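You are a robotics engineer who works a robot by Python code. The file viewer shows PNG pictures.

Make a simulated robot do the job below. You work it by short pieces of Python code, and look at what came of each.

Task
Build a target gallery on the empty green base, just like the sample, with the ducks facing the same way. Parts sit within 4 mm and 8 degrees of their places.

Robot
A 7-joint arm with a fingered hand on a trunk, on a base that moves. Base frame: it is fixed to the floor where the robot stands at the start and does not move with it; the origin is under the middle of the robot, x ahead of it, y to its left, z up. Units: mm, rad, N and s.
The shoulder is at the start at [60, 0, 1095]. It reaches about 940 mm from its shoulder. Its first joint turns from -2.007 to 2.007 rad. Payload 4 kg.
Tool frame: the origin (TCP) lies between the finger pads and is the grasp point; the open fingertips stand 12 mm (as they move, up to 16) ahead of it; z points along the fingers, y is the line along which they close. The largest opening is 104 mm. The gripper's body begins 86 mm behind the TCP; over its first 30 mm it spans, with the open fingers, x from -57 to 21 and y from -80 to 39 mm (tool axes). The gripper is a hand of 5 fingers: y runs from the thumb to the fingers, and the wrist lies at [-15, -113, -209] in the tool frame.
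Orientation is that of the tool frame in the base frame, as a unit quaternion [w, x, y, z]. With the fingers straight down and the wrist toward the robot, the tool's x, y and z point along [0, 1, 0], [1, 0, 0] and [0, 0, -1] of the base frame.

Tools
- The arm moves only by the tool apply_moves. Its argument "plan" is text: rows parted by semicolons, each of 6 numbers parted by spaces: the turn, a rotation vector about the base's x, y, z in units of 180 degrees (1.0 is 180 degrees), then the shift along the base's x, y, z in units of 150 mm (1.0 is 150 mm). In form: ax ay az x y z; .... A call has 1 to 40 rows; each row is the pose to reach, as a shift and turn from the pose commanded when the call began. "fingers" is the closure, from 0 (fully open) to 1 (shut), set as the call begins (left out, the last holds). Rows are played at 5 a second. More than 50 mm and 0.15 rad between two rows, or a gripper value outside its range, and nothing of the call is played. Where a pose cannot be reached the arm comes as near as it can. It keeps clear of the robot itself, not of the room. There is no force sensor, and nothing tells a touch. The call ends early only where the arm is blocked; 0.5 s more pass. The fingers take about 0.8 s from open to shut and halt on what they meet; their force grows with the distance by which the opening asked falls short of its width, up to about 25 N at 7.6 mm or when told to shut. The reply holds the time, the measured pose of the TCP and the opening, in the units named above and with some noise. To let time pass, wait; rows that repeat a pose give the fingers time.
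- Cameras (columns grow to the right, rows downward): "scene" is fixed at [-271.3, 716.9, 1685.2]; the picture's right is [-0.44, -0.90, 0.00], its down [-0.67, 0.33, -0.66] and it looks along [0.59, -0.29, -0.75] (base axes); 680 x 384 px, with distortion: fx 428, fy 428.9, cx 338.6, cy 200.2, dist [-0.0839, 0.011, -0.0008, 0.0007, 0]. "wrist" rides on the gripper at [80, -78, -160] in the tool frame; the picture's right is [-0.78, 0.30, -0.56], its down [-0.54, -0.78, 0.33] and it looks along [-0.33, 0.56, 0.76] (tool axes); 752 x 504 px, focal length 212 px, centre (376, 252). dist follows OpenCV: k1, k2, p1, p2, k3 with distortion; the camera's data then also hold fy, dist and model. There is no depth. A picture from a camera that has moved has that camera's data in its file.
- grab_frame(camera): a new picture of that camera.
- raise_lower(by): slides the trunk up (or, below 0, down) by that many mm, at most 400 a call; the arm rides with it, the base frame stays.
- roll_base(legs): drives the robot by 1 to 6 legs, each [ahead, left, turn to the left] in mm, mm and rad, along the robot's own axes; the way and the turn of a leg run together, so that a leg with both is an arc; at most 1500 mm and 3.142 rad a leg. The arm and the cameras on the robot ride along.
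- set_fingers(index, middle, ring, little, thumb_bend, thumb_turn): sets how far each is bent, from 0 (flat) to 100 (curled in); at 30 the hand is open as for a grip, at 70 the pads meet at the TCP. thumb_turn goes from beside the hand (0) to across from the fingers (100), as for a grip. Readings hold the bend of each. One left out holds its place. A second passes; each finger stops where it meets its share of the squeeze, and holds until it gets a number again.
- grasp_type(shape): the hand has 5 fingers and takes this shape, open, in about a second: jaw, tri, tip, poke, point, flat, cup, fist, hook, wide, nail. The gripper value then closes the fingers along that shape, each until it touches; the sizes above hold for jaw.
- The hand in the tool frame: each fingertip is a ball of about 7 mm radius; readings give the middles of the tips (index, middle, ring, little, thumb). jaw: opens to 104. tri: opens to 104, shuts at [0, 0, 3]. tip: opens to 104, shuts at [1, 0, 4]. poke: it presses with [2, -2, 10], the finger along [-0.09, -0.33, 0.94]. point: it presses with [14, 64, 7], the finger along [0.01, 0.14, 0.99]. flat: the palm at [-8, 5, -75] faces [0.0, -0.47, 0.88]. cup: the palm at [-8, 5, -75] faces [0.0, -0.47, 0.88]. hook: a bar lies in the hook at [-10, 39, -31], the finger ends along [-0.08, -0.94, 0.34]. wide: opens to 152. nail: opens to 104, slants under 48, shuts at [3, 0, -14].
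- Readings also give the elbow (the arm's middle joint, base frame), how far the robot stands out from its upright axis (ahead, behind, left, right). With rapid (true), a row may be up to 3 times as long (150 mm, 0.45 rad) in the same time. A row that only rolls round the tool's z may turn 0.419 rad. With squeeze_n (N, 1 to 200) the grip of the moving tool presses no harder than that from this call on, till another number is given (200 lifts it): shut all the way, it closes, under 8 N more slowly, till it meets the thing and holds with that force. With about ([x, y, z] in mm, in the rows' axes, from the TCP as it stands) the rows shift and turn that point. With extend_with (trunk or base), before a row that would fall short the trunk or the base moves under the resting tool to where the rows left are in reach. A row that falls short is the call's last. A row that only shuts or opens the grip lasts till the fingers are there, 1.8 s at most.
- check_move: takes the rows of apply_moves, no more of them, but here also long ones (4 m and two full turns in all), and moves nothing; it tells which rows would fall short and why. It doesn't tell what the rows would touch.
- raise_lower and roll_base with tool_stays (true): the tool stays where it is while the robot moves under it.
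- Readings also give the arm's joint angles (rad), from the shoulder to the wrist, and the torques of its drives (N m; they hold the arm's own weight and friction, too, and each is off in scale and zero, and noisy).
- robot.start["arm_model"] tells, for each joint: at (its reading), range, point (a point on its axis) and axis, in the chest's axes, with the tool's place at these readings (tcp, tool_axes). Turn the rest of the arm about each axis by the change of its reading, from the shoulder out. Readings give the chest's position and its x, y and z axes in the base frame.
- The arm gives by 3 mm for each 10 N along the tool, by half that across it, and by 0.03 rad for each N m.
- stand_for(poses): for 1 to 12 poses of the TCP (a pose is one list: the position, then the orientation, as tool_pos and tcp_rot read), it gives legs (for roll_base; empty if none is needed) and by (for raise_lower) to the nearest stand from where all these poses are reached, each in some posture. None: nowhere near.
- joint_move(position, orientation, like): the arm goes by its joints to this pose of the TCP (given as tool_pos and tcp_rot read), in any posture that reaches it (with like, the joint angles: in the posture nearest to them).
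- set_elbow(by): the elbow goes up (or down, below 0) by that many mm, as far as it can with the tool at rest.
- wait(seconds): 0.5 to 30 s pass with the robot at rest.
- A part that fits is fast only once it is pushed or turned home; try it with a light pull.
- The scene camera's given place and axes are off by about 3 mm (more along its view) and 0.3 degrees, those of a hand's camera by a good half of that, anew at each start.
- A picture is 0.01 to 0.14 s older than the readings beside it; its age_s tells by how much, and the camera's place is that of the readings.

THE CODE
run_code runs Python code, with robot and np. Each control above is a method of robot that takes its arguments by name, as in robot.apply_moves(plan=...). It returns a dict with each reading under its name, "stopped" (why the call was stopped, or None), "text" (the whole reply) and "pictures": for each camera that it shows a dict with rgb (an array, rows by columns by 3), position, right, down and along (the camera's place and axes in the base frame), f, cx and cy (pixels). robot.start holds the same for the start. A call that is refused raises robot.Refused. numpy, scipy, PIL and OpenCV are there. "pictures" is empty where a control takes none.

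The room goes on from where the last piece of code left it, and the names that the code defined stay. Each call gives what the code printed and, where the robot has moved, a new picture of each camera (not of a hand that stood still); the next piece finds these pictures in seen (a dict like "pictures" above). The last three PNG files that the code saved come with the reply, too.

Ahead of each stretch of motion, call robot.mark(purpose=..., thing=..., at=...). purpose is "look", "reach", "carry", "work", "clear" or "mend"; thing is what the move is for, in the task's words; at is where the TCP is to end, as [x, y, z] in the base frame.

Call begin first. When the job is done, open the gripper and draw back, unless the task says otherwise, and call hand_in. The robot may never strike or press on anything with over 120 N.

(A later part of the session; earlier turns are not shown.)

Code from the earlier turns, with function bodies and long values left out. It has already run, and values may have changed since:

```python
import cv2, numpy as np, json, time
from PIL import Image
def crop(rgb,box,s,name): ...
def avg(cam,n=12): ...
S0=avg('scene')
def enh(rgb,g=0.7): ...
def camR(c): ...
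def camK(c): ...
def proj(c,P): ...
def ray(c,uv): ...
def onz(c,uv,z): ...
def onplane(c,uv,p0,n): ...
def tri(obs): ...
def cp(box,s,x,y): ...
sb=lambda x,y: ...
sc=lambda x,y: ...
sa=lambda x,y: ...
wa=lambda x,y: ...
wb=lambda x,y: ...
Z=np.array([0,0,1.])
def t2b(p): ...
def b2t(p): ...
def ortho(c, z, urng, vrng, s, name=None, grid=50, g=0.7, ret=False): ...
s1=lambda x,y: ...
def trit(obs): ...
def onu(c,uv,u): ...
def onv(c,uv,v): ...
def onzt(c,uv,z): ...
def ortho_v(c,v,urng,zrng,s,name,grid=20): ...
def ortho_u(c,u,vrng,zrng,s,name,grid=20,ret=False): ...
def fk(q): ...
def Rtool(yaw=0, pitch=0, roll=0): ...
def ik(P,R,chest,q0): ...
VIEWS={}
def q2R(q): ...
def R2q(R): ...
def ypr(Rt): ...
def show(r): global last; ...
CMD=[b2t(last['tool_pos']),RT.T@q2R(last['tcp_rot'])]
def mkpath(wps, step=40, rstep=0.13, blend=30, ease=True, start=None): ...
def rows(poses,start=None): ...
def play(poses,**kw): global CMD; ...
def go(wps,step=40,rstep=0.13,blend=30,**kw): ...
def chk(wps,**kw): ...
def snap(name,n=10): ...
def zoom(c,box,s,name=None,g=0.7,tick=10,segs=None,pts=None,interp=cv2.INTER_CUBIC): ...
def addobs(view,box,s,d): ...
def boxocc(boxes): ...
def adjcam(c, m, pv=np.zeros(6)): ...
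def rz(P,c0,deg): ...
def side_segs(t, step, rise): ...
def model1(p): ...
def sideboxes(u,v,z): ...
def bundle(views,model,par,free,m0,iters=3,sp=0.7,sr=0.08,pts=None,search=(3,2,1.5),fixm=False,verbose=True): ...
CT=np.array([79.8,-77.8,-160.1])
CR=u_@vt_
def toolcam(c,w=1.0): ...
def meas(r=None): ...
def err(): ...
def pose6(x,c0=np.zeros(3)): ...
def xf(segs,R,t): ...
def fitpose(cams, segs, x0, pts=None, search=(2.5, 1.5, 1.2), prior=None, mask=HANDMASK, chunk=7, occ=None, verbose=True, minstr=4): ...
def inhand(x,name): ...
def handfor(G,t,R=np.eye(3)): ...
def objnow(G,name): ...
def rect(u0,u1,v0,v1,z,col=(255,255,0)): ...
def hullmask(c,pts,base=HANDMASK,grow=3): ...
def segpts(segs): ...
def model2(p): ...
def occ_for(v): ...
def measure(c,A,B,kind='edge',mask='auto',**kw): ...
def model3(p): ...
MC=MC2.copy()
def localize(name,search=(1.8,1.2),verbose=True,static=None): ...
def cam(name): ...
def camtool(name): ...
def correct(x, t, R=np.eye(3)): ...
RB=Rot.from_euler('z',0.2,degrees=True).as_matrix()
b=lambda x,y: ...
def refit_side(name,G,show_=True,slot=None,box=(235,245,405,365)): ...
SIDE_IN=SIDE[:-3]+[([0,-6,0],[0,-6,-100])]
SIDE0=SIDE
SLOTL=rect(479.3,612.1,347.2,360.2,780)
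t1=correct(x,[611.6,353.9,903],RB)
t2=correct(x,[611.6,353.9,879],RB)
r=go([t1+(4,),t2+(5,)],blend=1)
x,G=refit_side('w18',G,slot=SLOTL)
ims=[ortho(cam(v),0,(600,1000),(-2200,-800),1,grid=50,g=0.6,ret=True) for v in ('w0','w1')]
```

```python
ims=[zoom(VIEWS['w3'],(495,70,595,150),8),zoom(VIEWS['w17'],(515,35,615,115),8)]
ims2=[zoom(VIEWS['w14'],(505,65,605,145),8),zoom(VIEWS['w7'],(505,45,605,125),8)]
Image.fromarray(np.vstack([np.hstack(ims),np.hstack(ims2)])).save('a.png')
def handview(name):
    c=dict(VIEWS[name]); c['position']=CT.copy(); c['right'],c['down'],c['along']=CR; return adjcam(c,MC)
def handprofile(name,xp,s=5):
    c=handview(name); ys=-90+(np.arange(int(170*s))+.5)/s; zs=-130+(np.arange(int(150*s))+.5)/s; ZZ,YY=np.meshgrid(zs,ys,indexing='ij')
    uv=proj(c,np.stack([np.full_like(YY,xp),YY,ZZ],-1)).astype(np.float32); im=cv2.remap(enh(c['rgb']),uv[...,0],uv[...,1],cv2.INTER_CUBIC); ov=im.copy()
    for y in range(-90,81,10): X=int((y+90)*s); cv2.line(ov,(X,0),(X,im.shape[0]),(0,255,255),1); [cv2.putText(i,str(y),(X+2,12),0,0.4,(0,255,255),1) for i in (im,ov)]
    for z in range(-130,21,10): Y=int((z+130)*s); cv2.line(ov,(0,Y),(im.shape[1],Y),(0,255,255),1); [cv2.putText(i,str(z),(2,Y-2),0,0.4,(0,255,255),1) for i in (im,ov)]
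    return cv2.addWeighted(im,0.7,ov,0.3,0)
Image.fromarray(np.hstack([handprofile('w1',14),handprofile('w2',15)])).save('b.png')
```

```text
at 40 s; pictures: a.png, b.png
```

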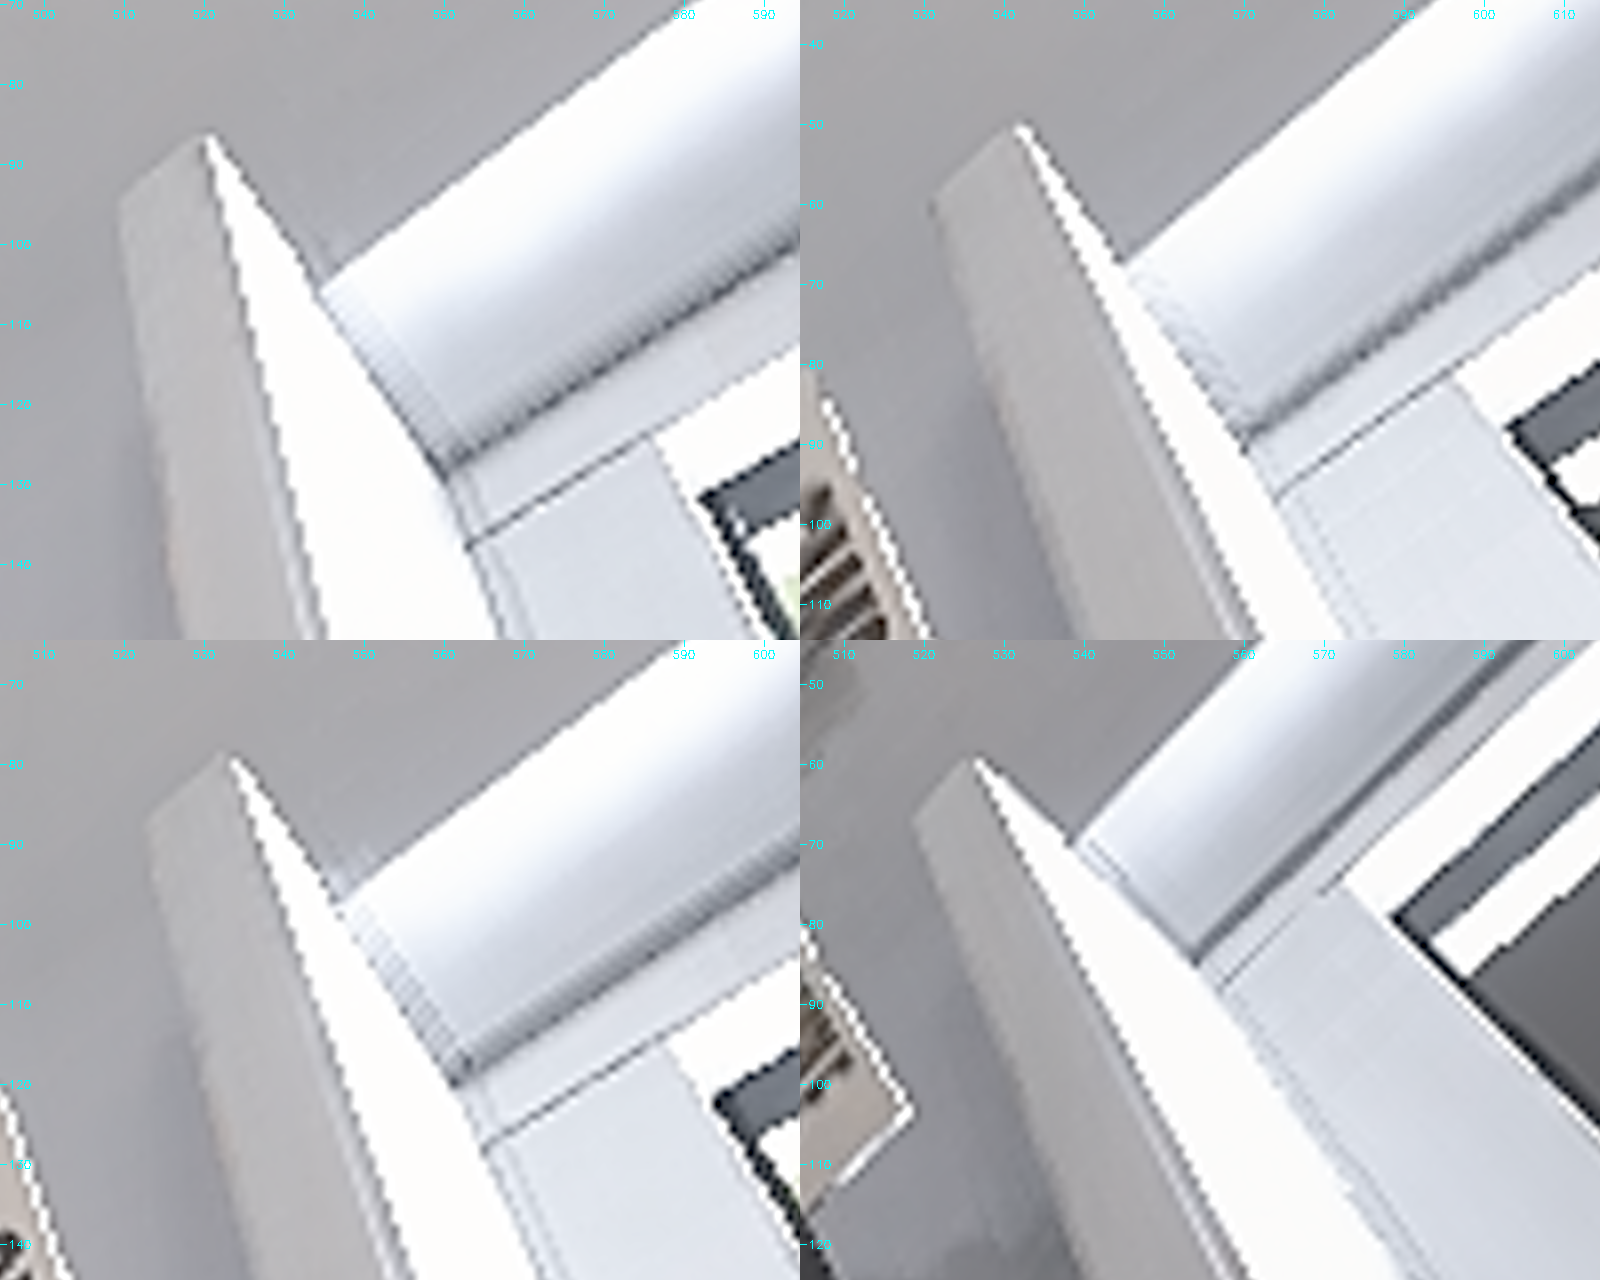

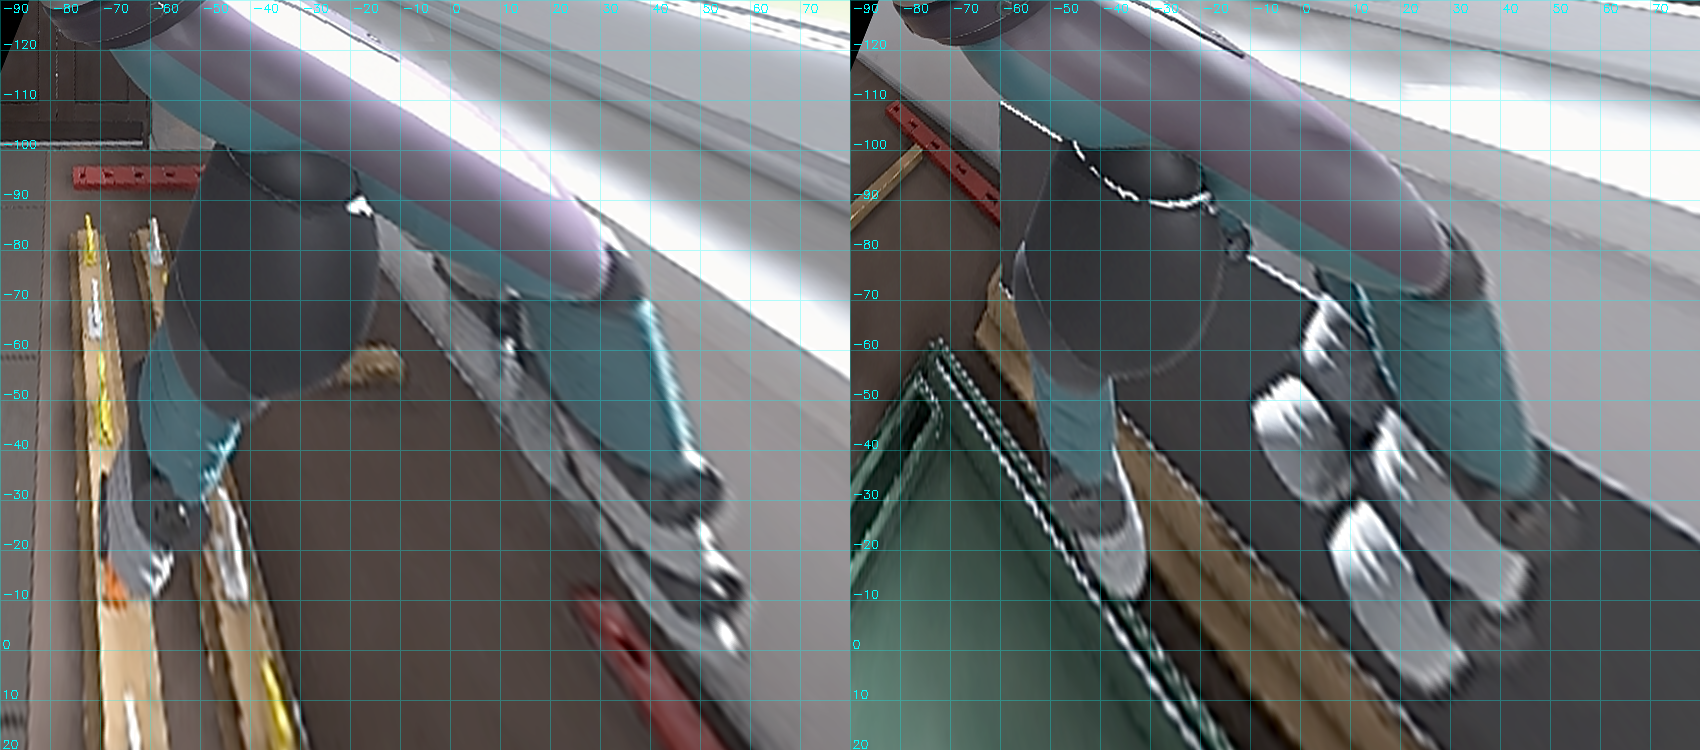

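```python
def q4(a,b,c,d): return [(cam('w3'),cp((495,70),8,*a)),(cam('w17'),cp((515,35),8,b[0]-800,b[1])),(cam('w14'),cp((505,65),8,c[0],c[1]-640)),(cam('w7'),cp((505,45),8,d[0]-800,d[1]-640))]
print('reveal foot',trit(q4((318,293),(1122,262),(337,903),(1072,846))))
print('sill top',trit(q4((205,131),(1018,122),(230,754),(975,757))))
print('sill low',trit(q4((116,202),(930,200),(143,825),(912,820))))
zoom(VIEWS['w2'],(340,190,470,380),6,'a.png',g=0.55); zoom(VIEWS['w1'],(120,35,330,240),6,'b.png',g=0.55);zoom(VIEWS['w14'],(325,380,520,504),7,'c.png',g=0.5);
```

```text
reveal foot (array([ 822.94, 1183.21, 1029.28]), [0.43, 0.49, 0.38, 0.28])
sill top (array([ 767.43, 1217.65, 1026.38]), [0.16, 0.07, 0.09, 0.05])
sill low (array([ 762.56, 1207.01,  999.17]), [0.26, 0.14, 0.32, 0.23])
at 40 s; pictures: a.png, b.png, c.png
```

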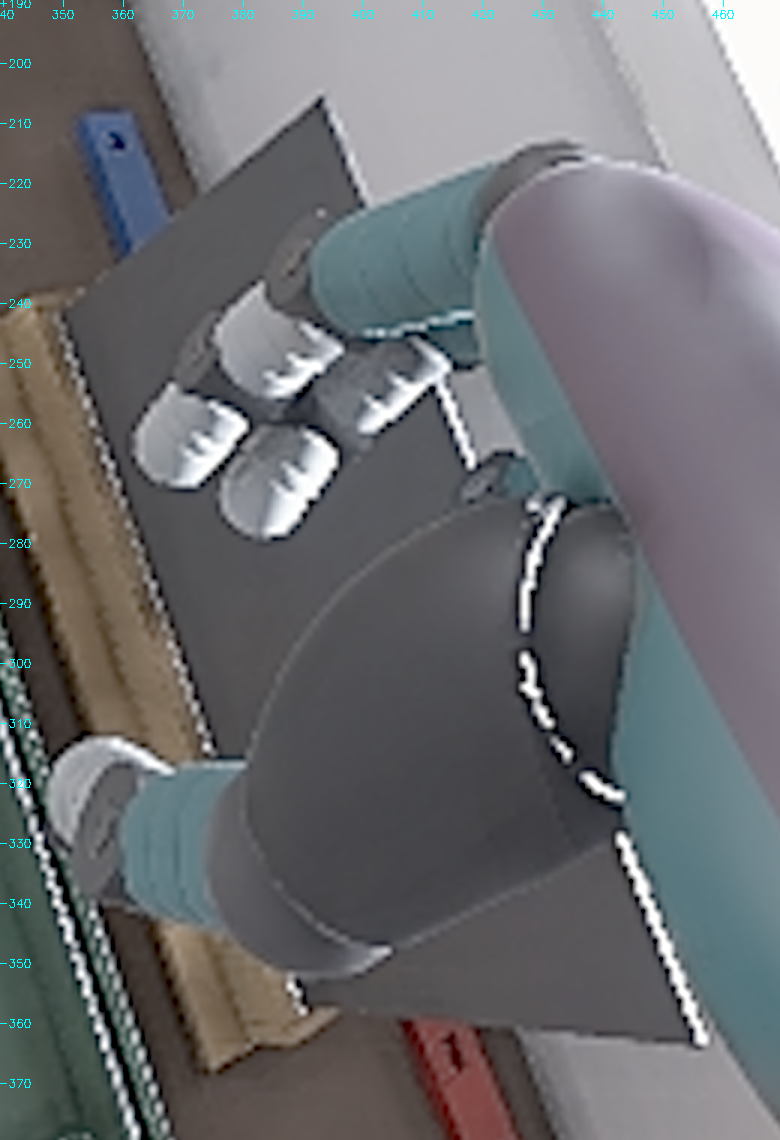

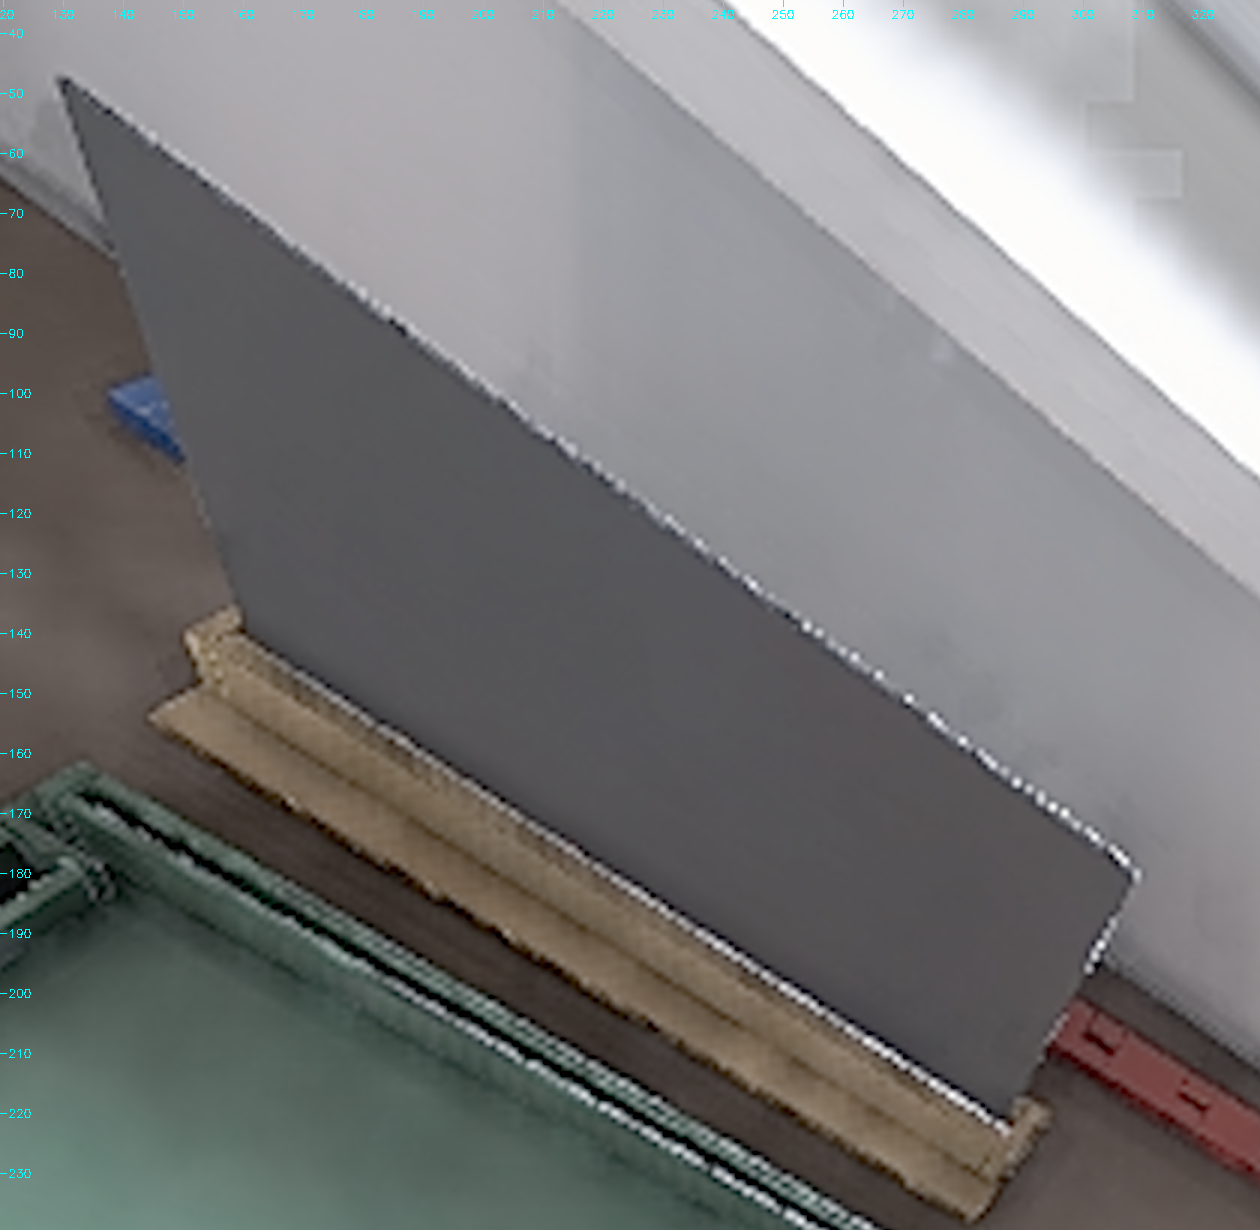

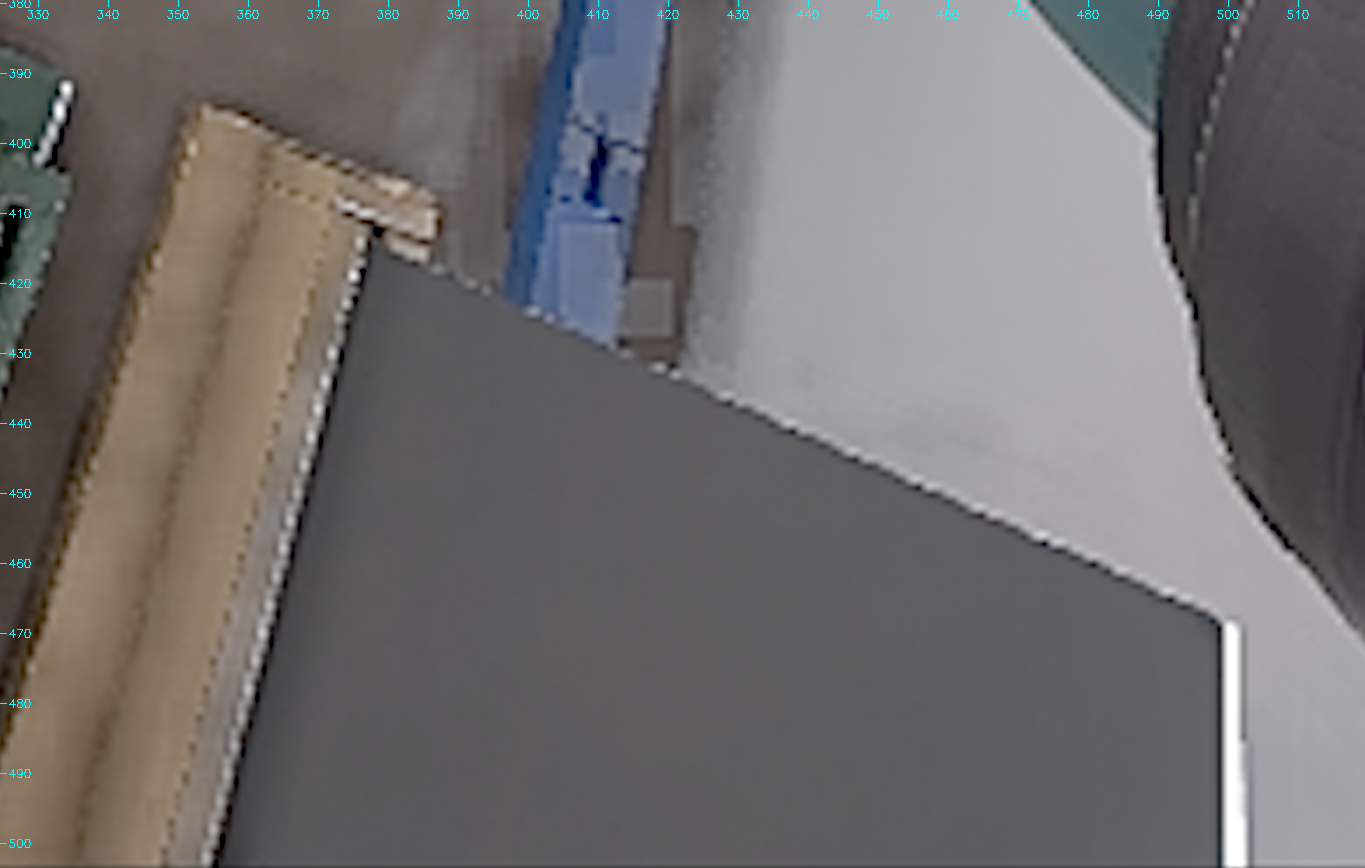

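```python
def rail_segs(slots,L=140,W=13,T=8,holes=True):
    # local: origin top centre, x across (u), y along (v)
    S=[([-W,-L,0],[-W,L,0]),([W,-L,0],[W,L,0]),([-W,L,0],[W,L,0]),([-W,-L,0],[W,-L,0])]
    for s in slots: S+=[([-2.4,s-6.4,0],[-2.4,s+6.4,0]),([2.4,s-6.4,0],[2.4,s+6.4,0]),([-2.4,s-6.4,0],[2.4,s-6.4,0]),([-2.4,s+6.4,0],[2.4,s+6.4,0])]
    if holes:
        for s in (-128,128): S+=[([-3.7,s-3.7,0],[-3.7,s+3.7,0]),([3.7,s-3.7,0],[3.7,s+3.7,0]),([-3.7,s-3.7,0],[3.7,s-3.7,0]),([-3.7,s+3.7,0],[3.7,s+3.7,0])]
    return S
RED=rail_segs([-90,-45,0,45,90]); BLUE=rail_segs([-75,-25,25,75])
h1=onzt(cam('w0'),wb(1148,600),768); h2=onzt(cam('w0'),wb(1092,1090),768); print(h1,h2,np.linalg.norm(h1-h2))
xr1=np.r_[(h1+h2)/2,0,0,np.degrees(np.arctan2(*(h1-h2)[[1,0]]))-90]; print(xr1)
robot.mark(purpose='clear',thing='stepped side in the left slot',at=t2b([580,355,935]).tolist())
r=play([(CMD[0]+[0,0,3],CMD[1])]+[(CMD[0]+[0,0,4],CMD[1])]*2,fingers=0.62)
robot.mark(purpose='reach',thing='red rail for the lowest step',at=t2b([xr1[0],xr1[1],771]).tolist())
wps=[(CMD[0]+[0,0,85],None,25),([570,60,955],Rtool(0)),([xr1[0]-10,xr1[1]+30,880],Rtool(-88)),([xr1[0],xr1[1],812],Rtool(xr1[5]),25)]
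chk(wps)
r=go(wps,step=45,rstep=0.145,blend=35); print(r['fingertips'],r['bend'])
snap('w19'); c=localize('w19'); zoom(c,(200,130,560,480),4,'a.png',segs=xf(RED,*pose6(xr1)));
```

```text
[ 735.47 -399.3   768.  ] [ 480.07 -398.29  768.  ] 255.39486073254233
[ 607.77 -398.79  768.      0.      0.    -90.23]
t 41.5 stop None | tcp(t) [580.17 354.65 868.  ] ypr [90.12 -0.46 -2.38] w 38.3 | q [0.517, 1.281, 1.218, 1.602, -0.733, 0.759, -0.878] elbow [ 420.  -34. 1196.]
   err [-1.4  -0.18  1.94] [-0.1   0.11 -0.03] rows 3 torq [0.54, -18.66, 6.81, -1.82, 0.44, -0.52, -0.01]
would fall short: row 31 (row 31: joint 4 at its end (1 is at the shoulder); short by 9.0 mm and 4.346 rad; another posture of the arm reaches the last pose; with extend_with the robot looks for a place from which the rows are in reach)
fingertips at the last pose, as now bent (base frame): [[712.0, -230.0, 809.0], [695.0, -235.0, 809.0], [670.0, -208.0, 871.0], [659.0, -209.0, 876.0], [688.0, -180.0, 810.0]]
t 48.6 stop None | tcp(t) [ 604.45 -398.41  812.3 ] ypr [-90.12  -0.37   0.18] w 38.4 | q [0.536, 1.265, -0.473, 0.935, -0.126, 0.595, 1.072] elbow [ 415.  -39. 1199.]
   err [-3.32  0.39  0.3 ] [0.37 0.18 0.11] rows 29 torq [0.21, -25.51, -4.13, -5.69, -0.49, -0.37, 0.04]
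[[9.6, 26.0, 4.0], [-9.1, 27.2, 2.9], [-25.8, -6.6, -55.9], [-36.1, -9.3, -61.1], [0.5, -27.5, 2.4]] [55.0, 55.0, 95.0, 96.0, 55.0, 100.0]
loc w19 [ 0.78 -0.1  -0.44] [-0.03 -0.01 -0.01] 38
at 49 s; pictures: scene, wrist, a.png
```

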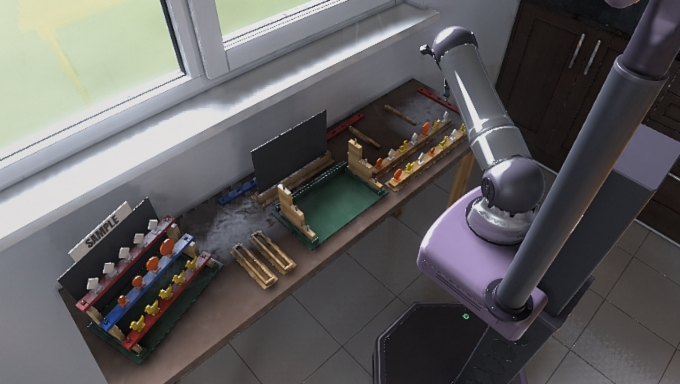

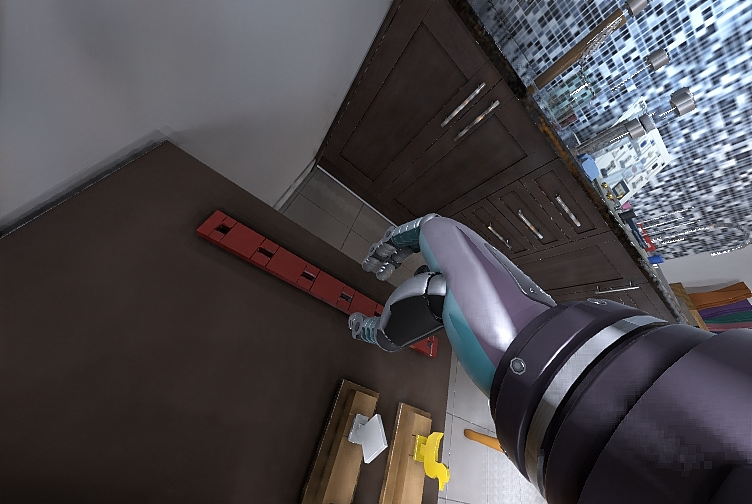

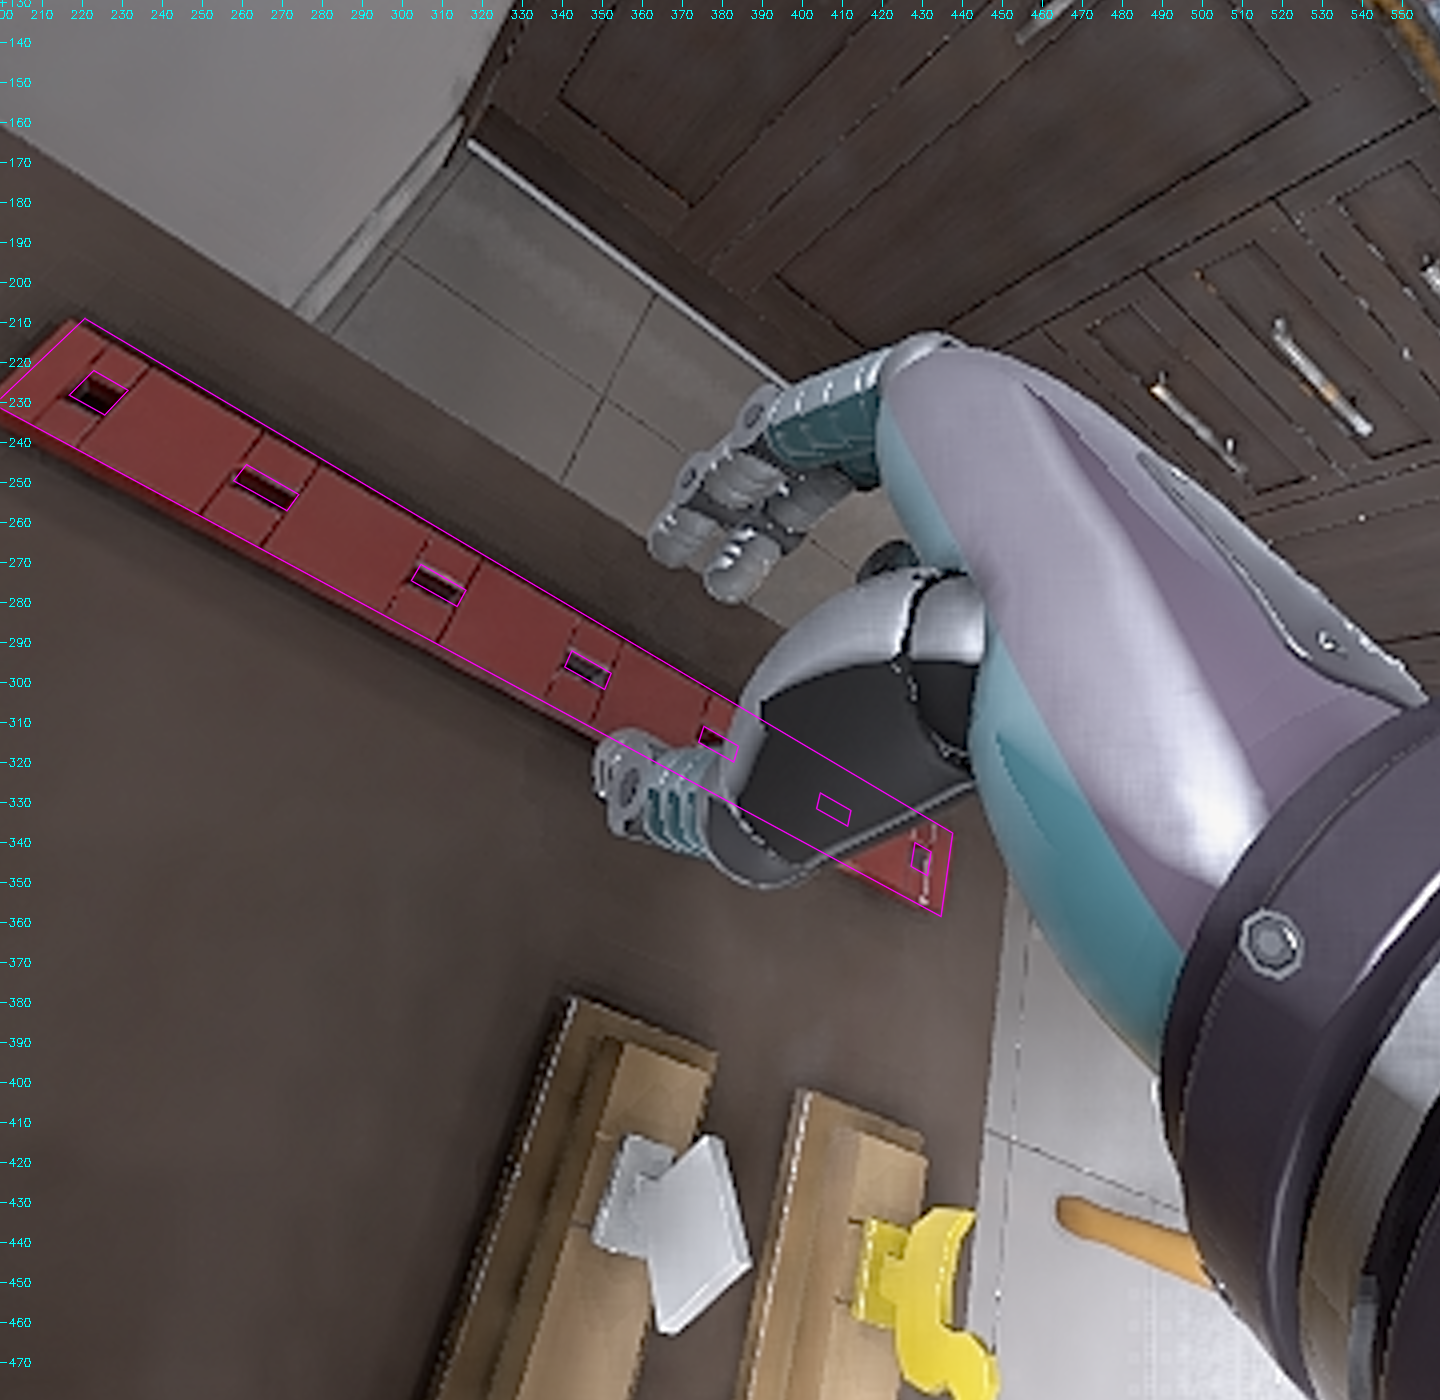

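```python
HM2=np.zeros((504,752),np.uint8)
cv2.fillPoly(HM2,[np.array([(752,315),(660,312),(600,292),(555,295),(500,240),(445,208),(415,210),(372,228),(357,262),(360,280),(385,290),(380,308),(345,308),(343,335),(385,356),(410,350),(440,333),(470,385),(490,410),(500,460),(540,504),(752,504)],np.int32)],1)
RK=(1,-0.5,-0.5)
x=fitpose([c],[s+('edge',) for s in RED],xr1,search=(2.5,1.5,1.0),prior=[3,3,1,0.1,0.1,1],mask=HM2,minstr=3)
zoom(c,(190,200,370,330),9,'a.png',segs=xf(RED,*pose6(x)),g=0.5); zoom(c,(190,200,370,330),9,'b.png',g=0.5); zoom(c,(335,400,465,504),10,'c.png',g=0.8);
```

```text
fit [ 607.6  -397.65  768.35    0.     -0.    -89.86] sd [0.17 0.17 0.32 0.1  0.1  0.08] n [54] rms 0.95
at 49 s; pictures: a.png, b.png, c.png
```

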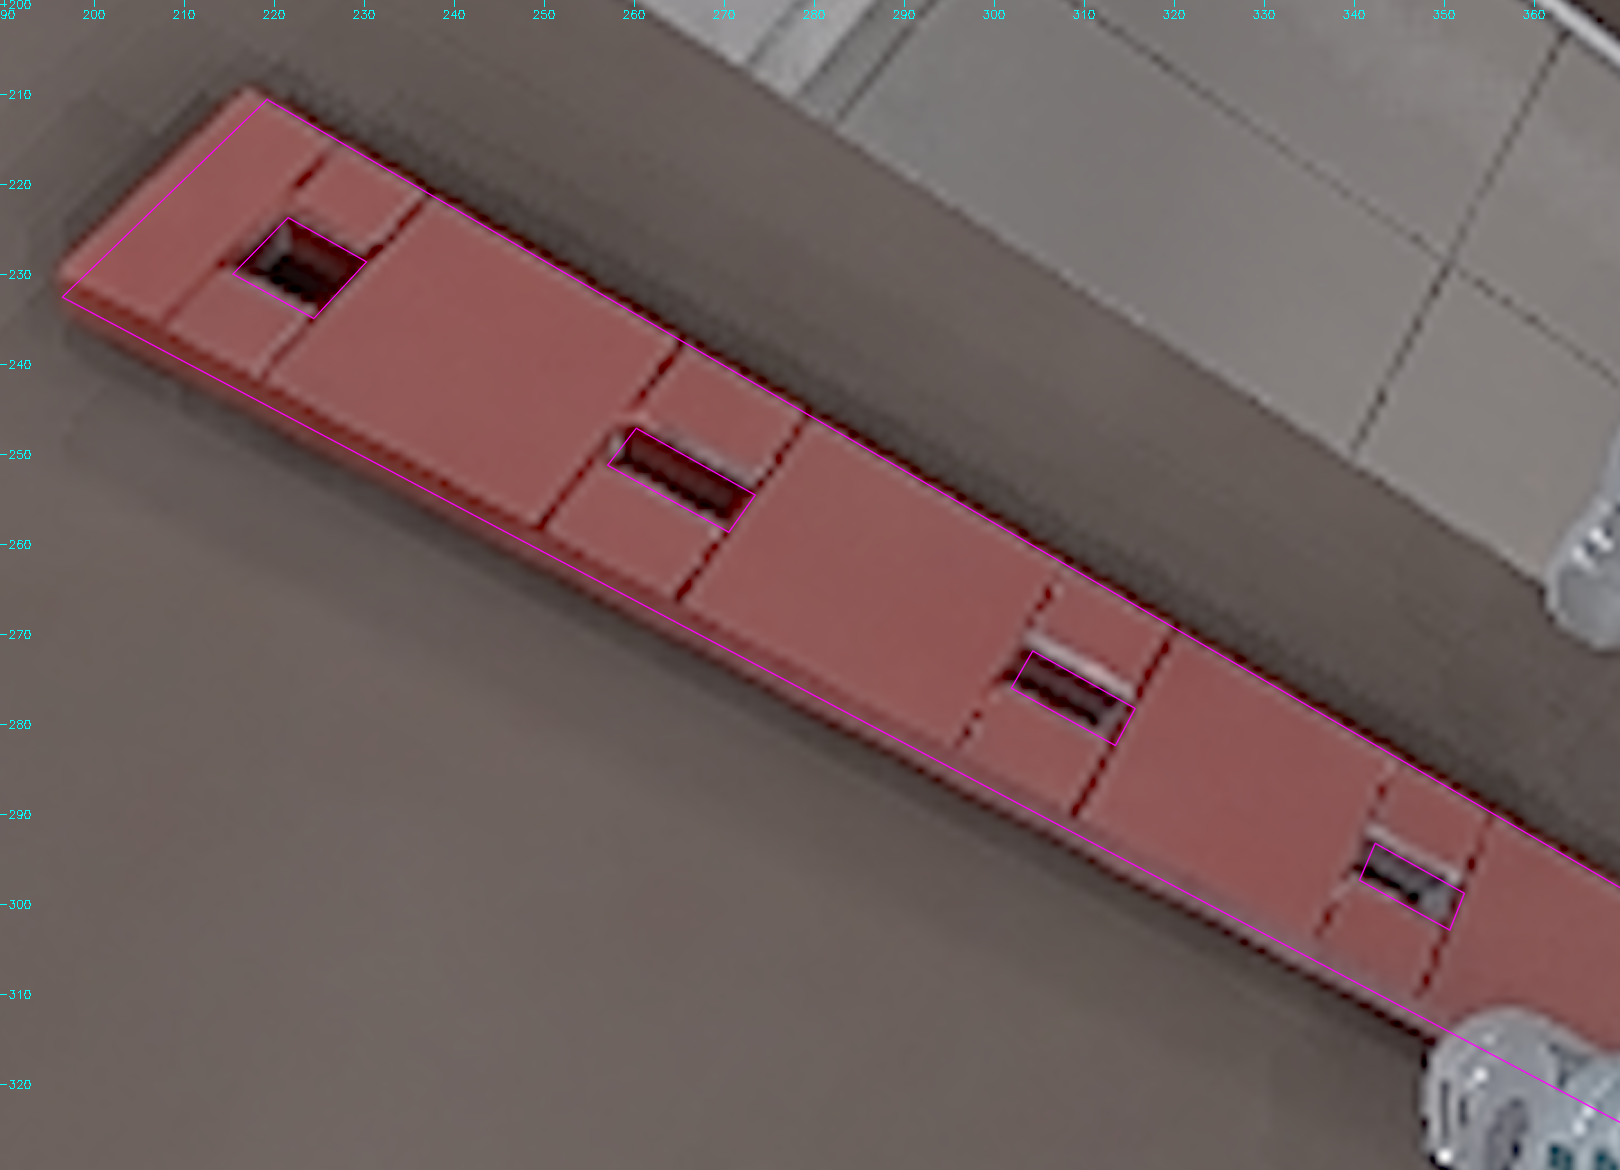

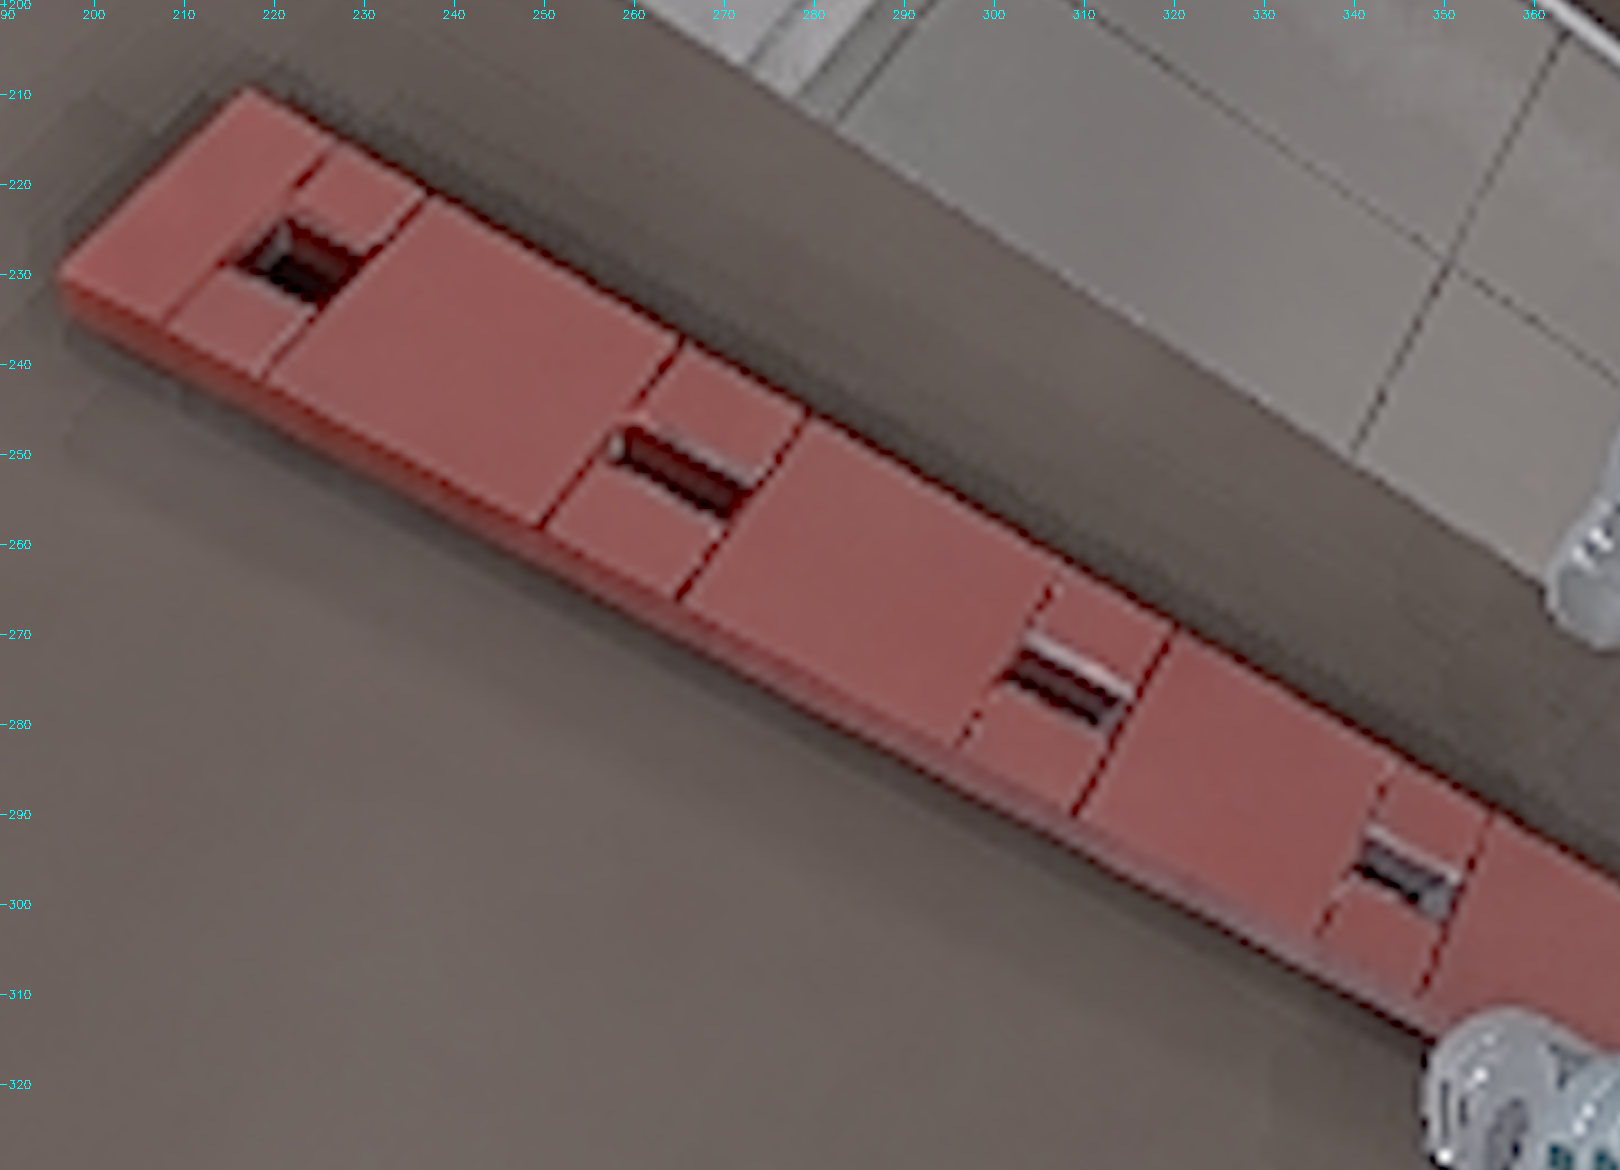

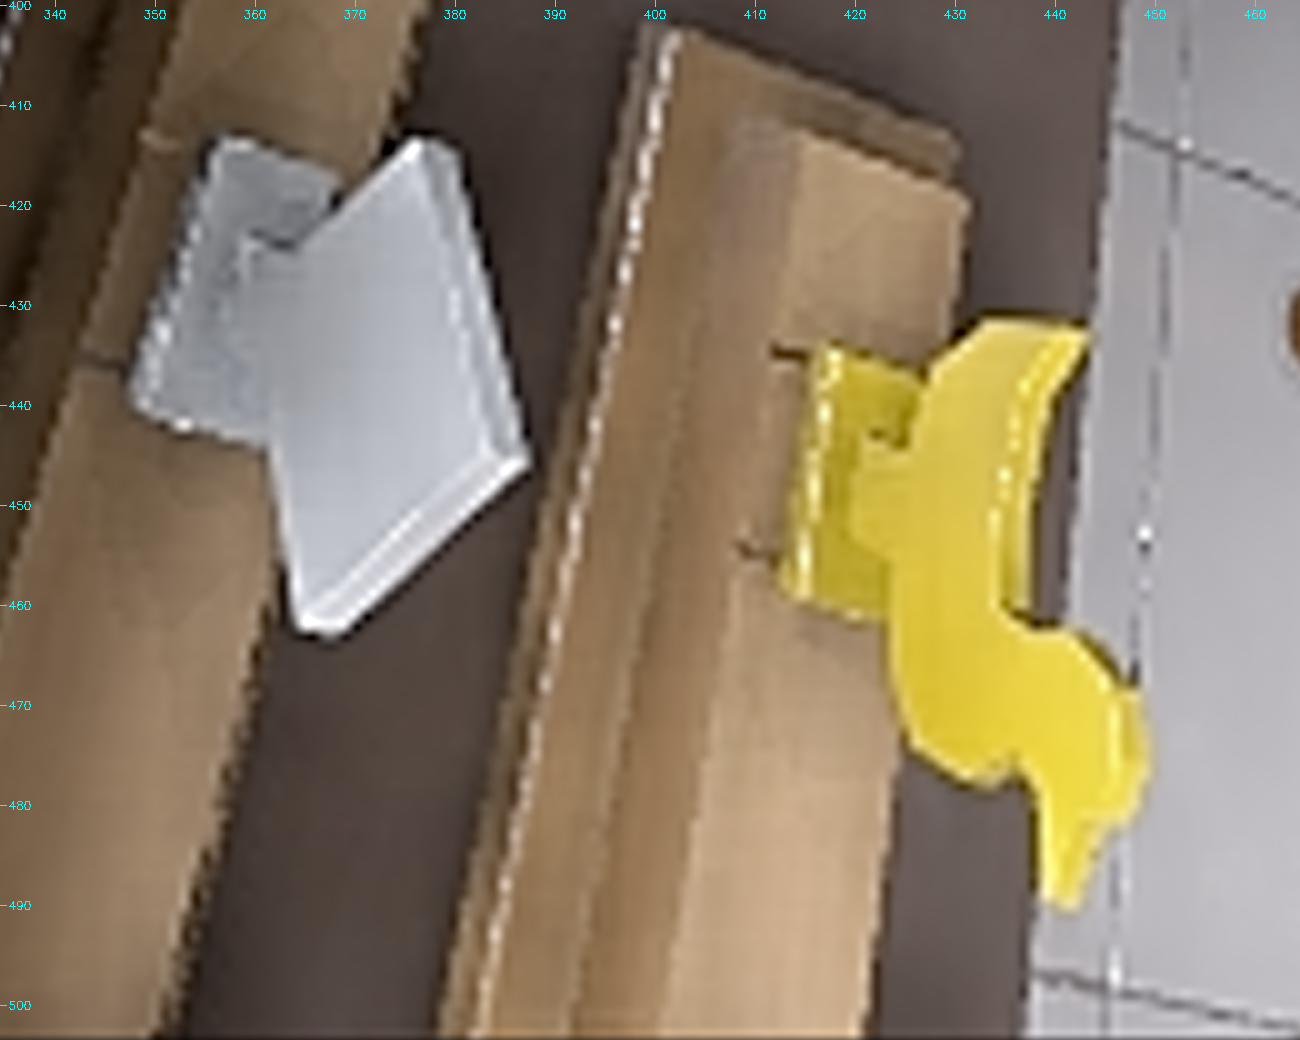

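```python
im=ortho(c,768,(590,755),(-420,-375),10,grid=5,g=0.5,ret=True); im=np.ascontiguousarray(np.rot90(im)); 
im2=ortho(c,760,(590,755),(-420,-375),10,grid=5,g=0.5,ret=True); im2=np.ascontiguousarray(np.rot90(im2))
Image.fromarray(np.vstack([im,im2])).save('a.png')
# front view of the sample's lowest row
a=np.radians(18.5); n=np.array([np.cos(a),np.sin(a),0]); d=np.array([-np.sin(a),np.cos(a),0])
def planeview(c,p0,d,w,zr,s):
    vs=w-(np.arange(int(2*w*s))+.5)/s; zs=zr[1]-(np.arange(int((zr[1]-zr[0])*s))+.5)/s; ZZ,VV=np.meshgrid(zs,vs,indexing='ij')
    P=np.array([p0[0],p0[1],0])+VV[...,None]*d+ZZ[...,None]*Z; uv=proj(c,t2b(P)).astype(np.float32); return cv2.remap(enh(c['rgb']),uv[...,0],uv[...,1],cv2.INTER_CUBIC)
cs=cam('w17'); pa=onzt(cs,[403.5,195],803); pb=onzt(cs,[403.3,110.5],803); print(pa,pb); d=(pb-pa)/np.linalg.norm(pb-pa)
Image.fromarray(np.vstack([planeview(k,(pa+pb)/2,d,150,(785,855),5) for k in (S0,cam('w2'),cam('w17'))])).save('b.png')
```

```text
[613.22 601.71 803.  ] [535.39 851.94 803.  ]
at 49 s; pictures: a.png, b.png
```

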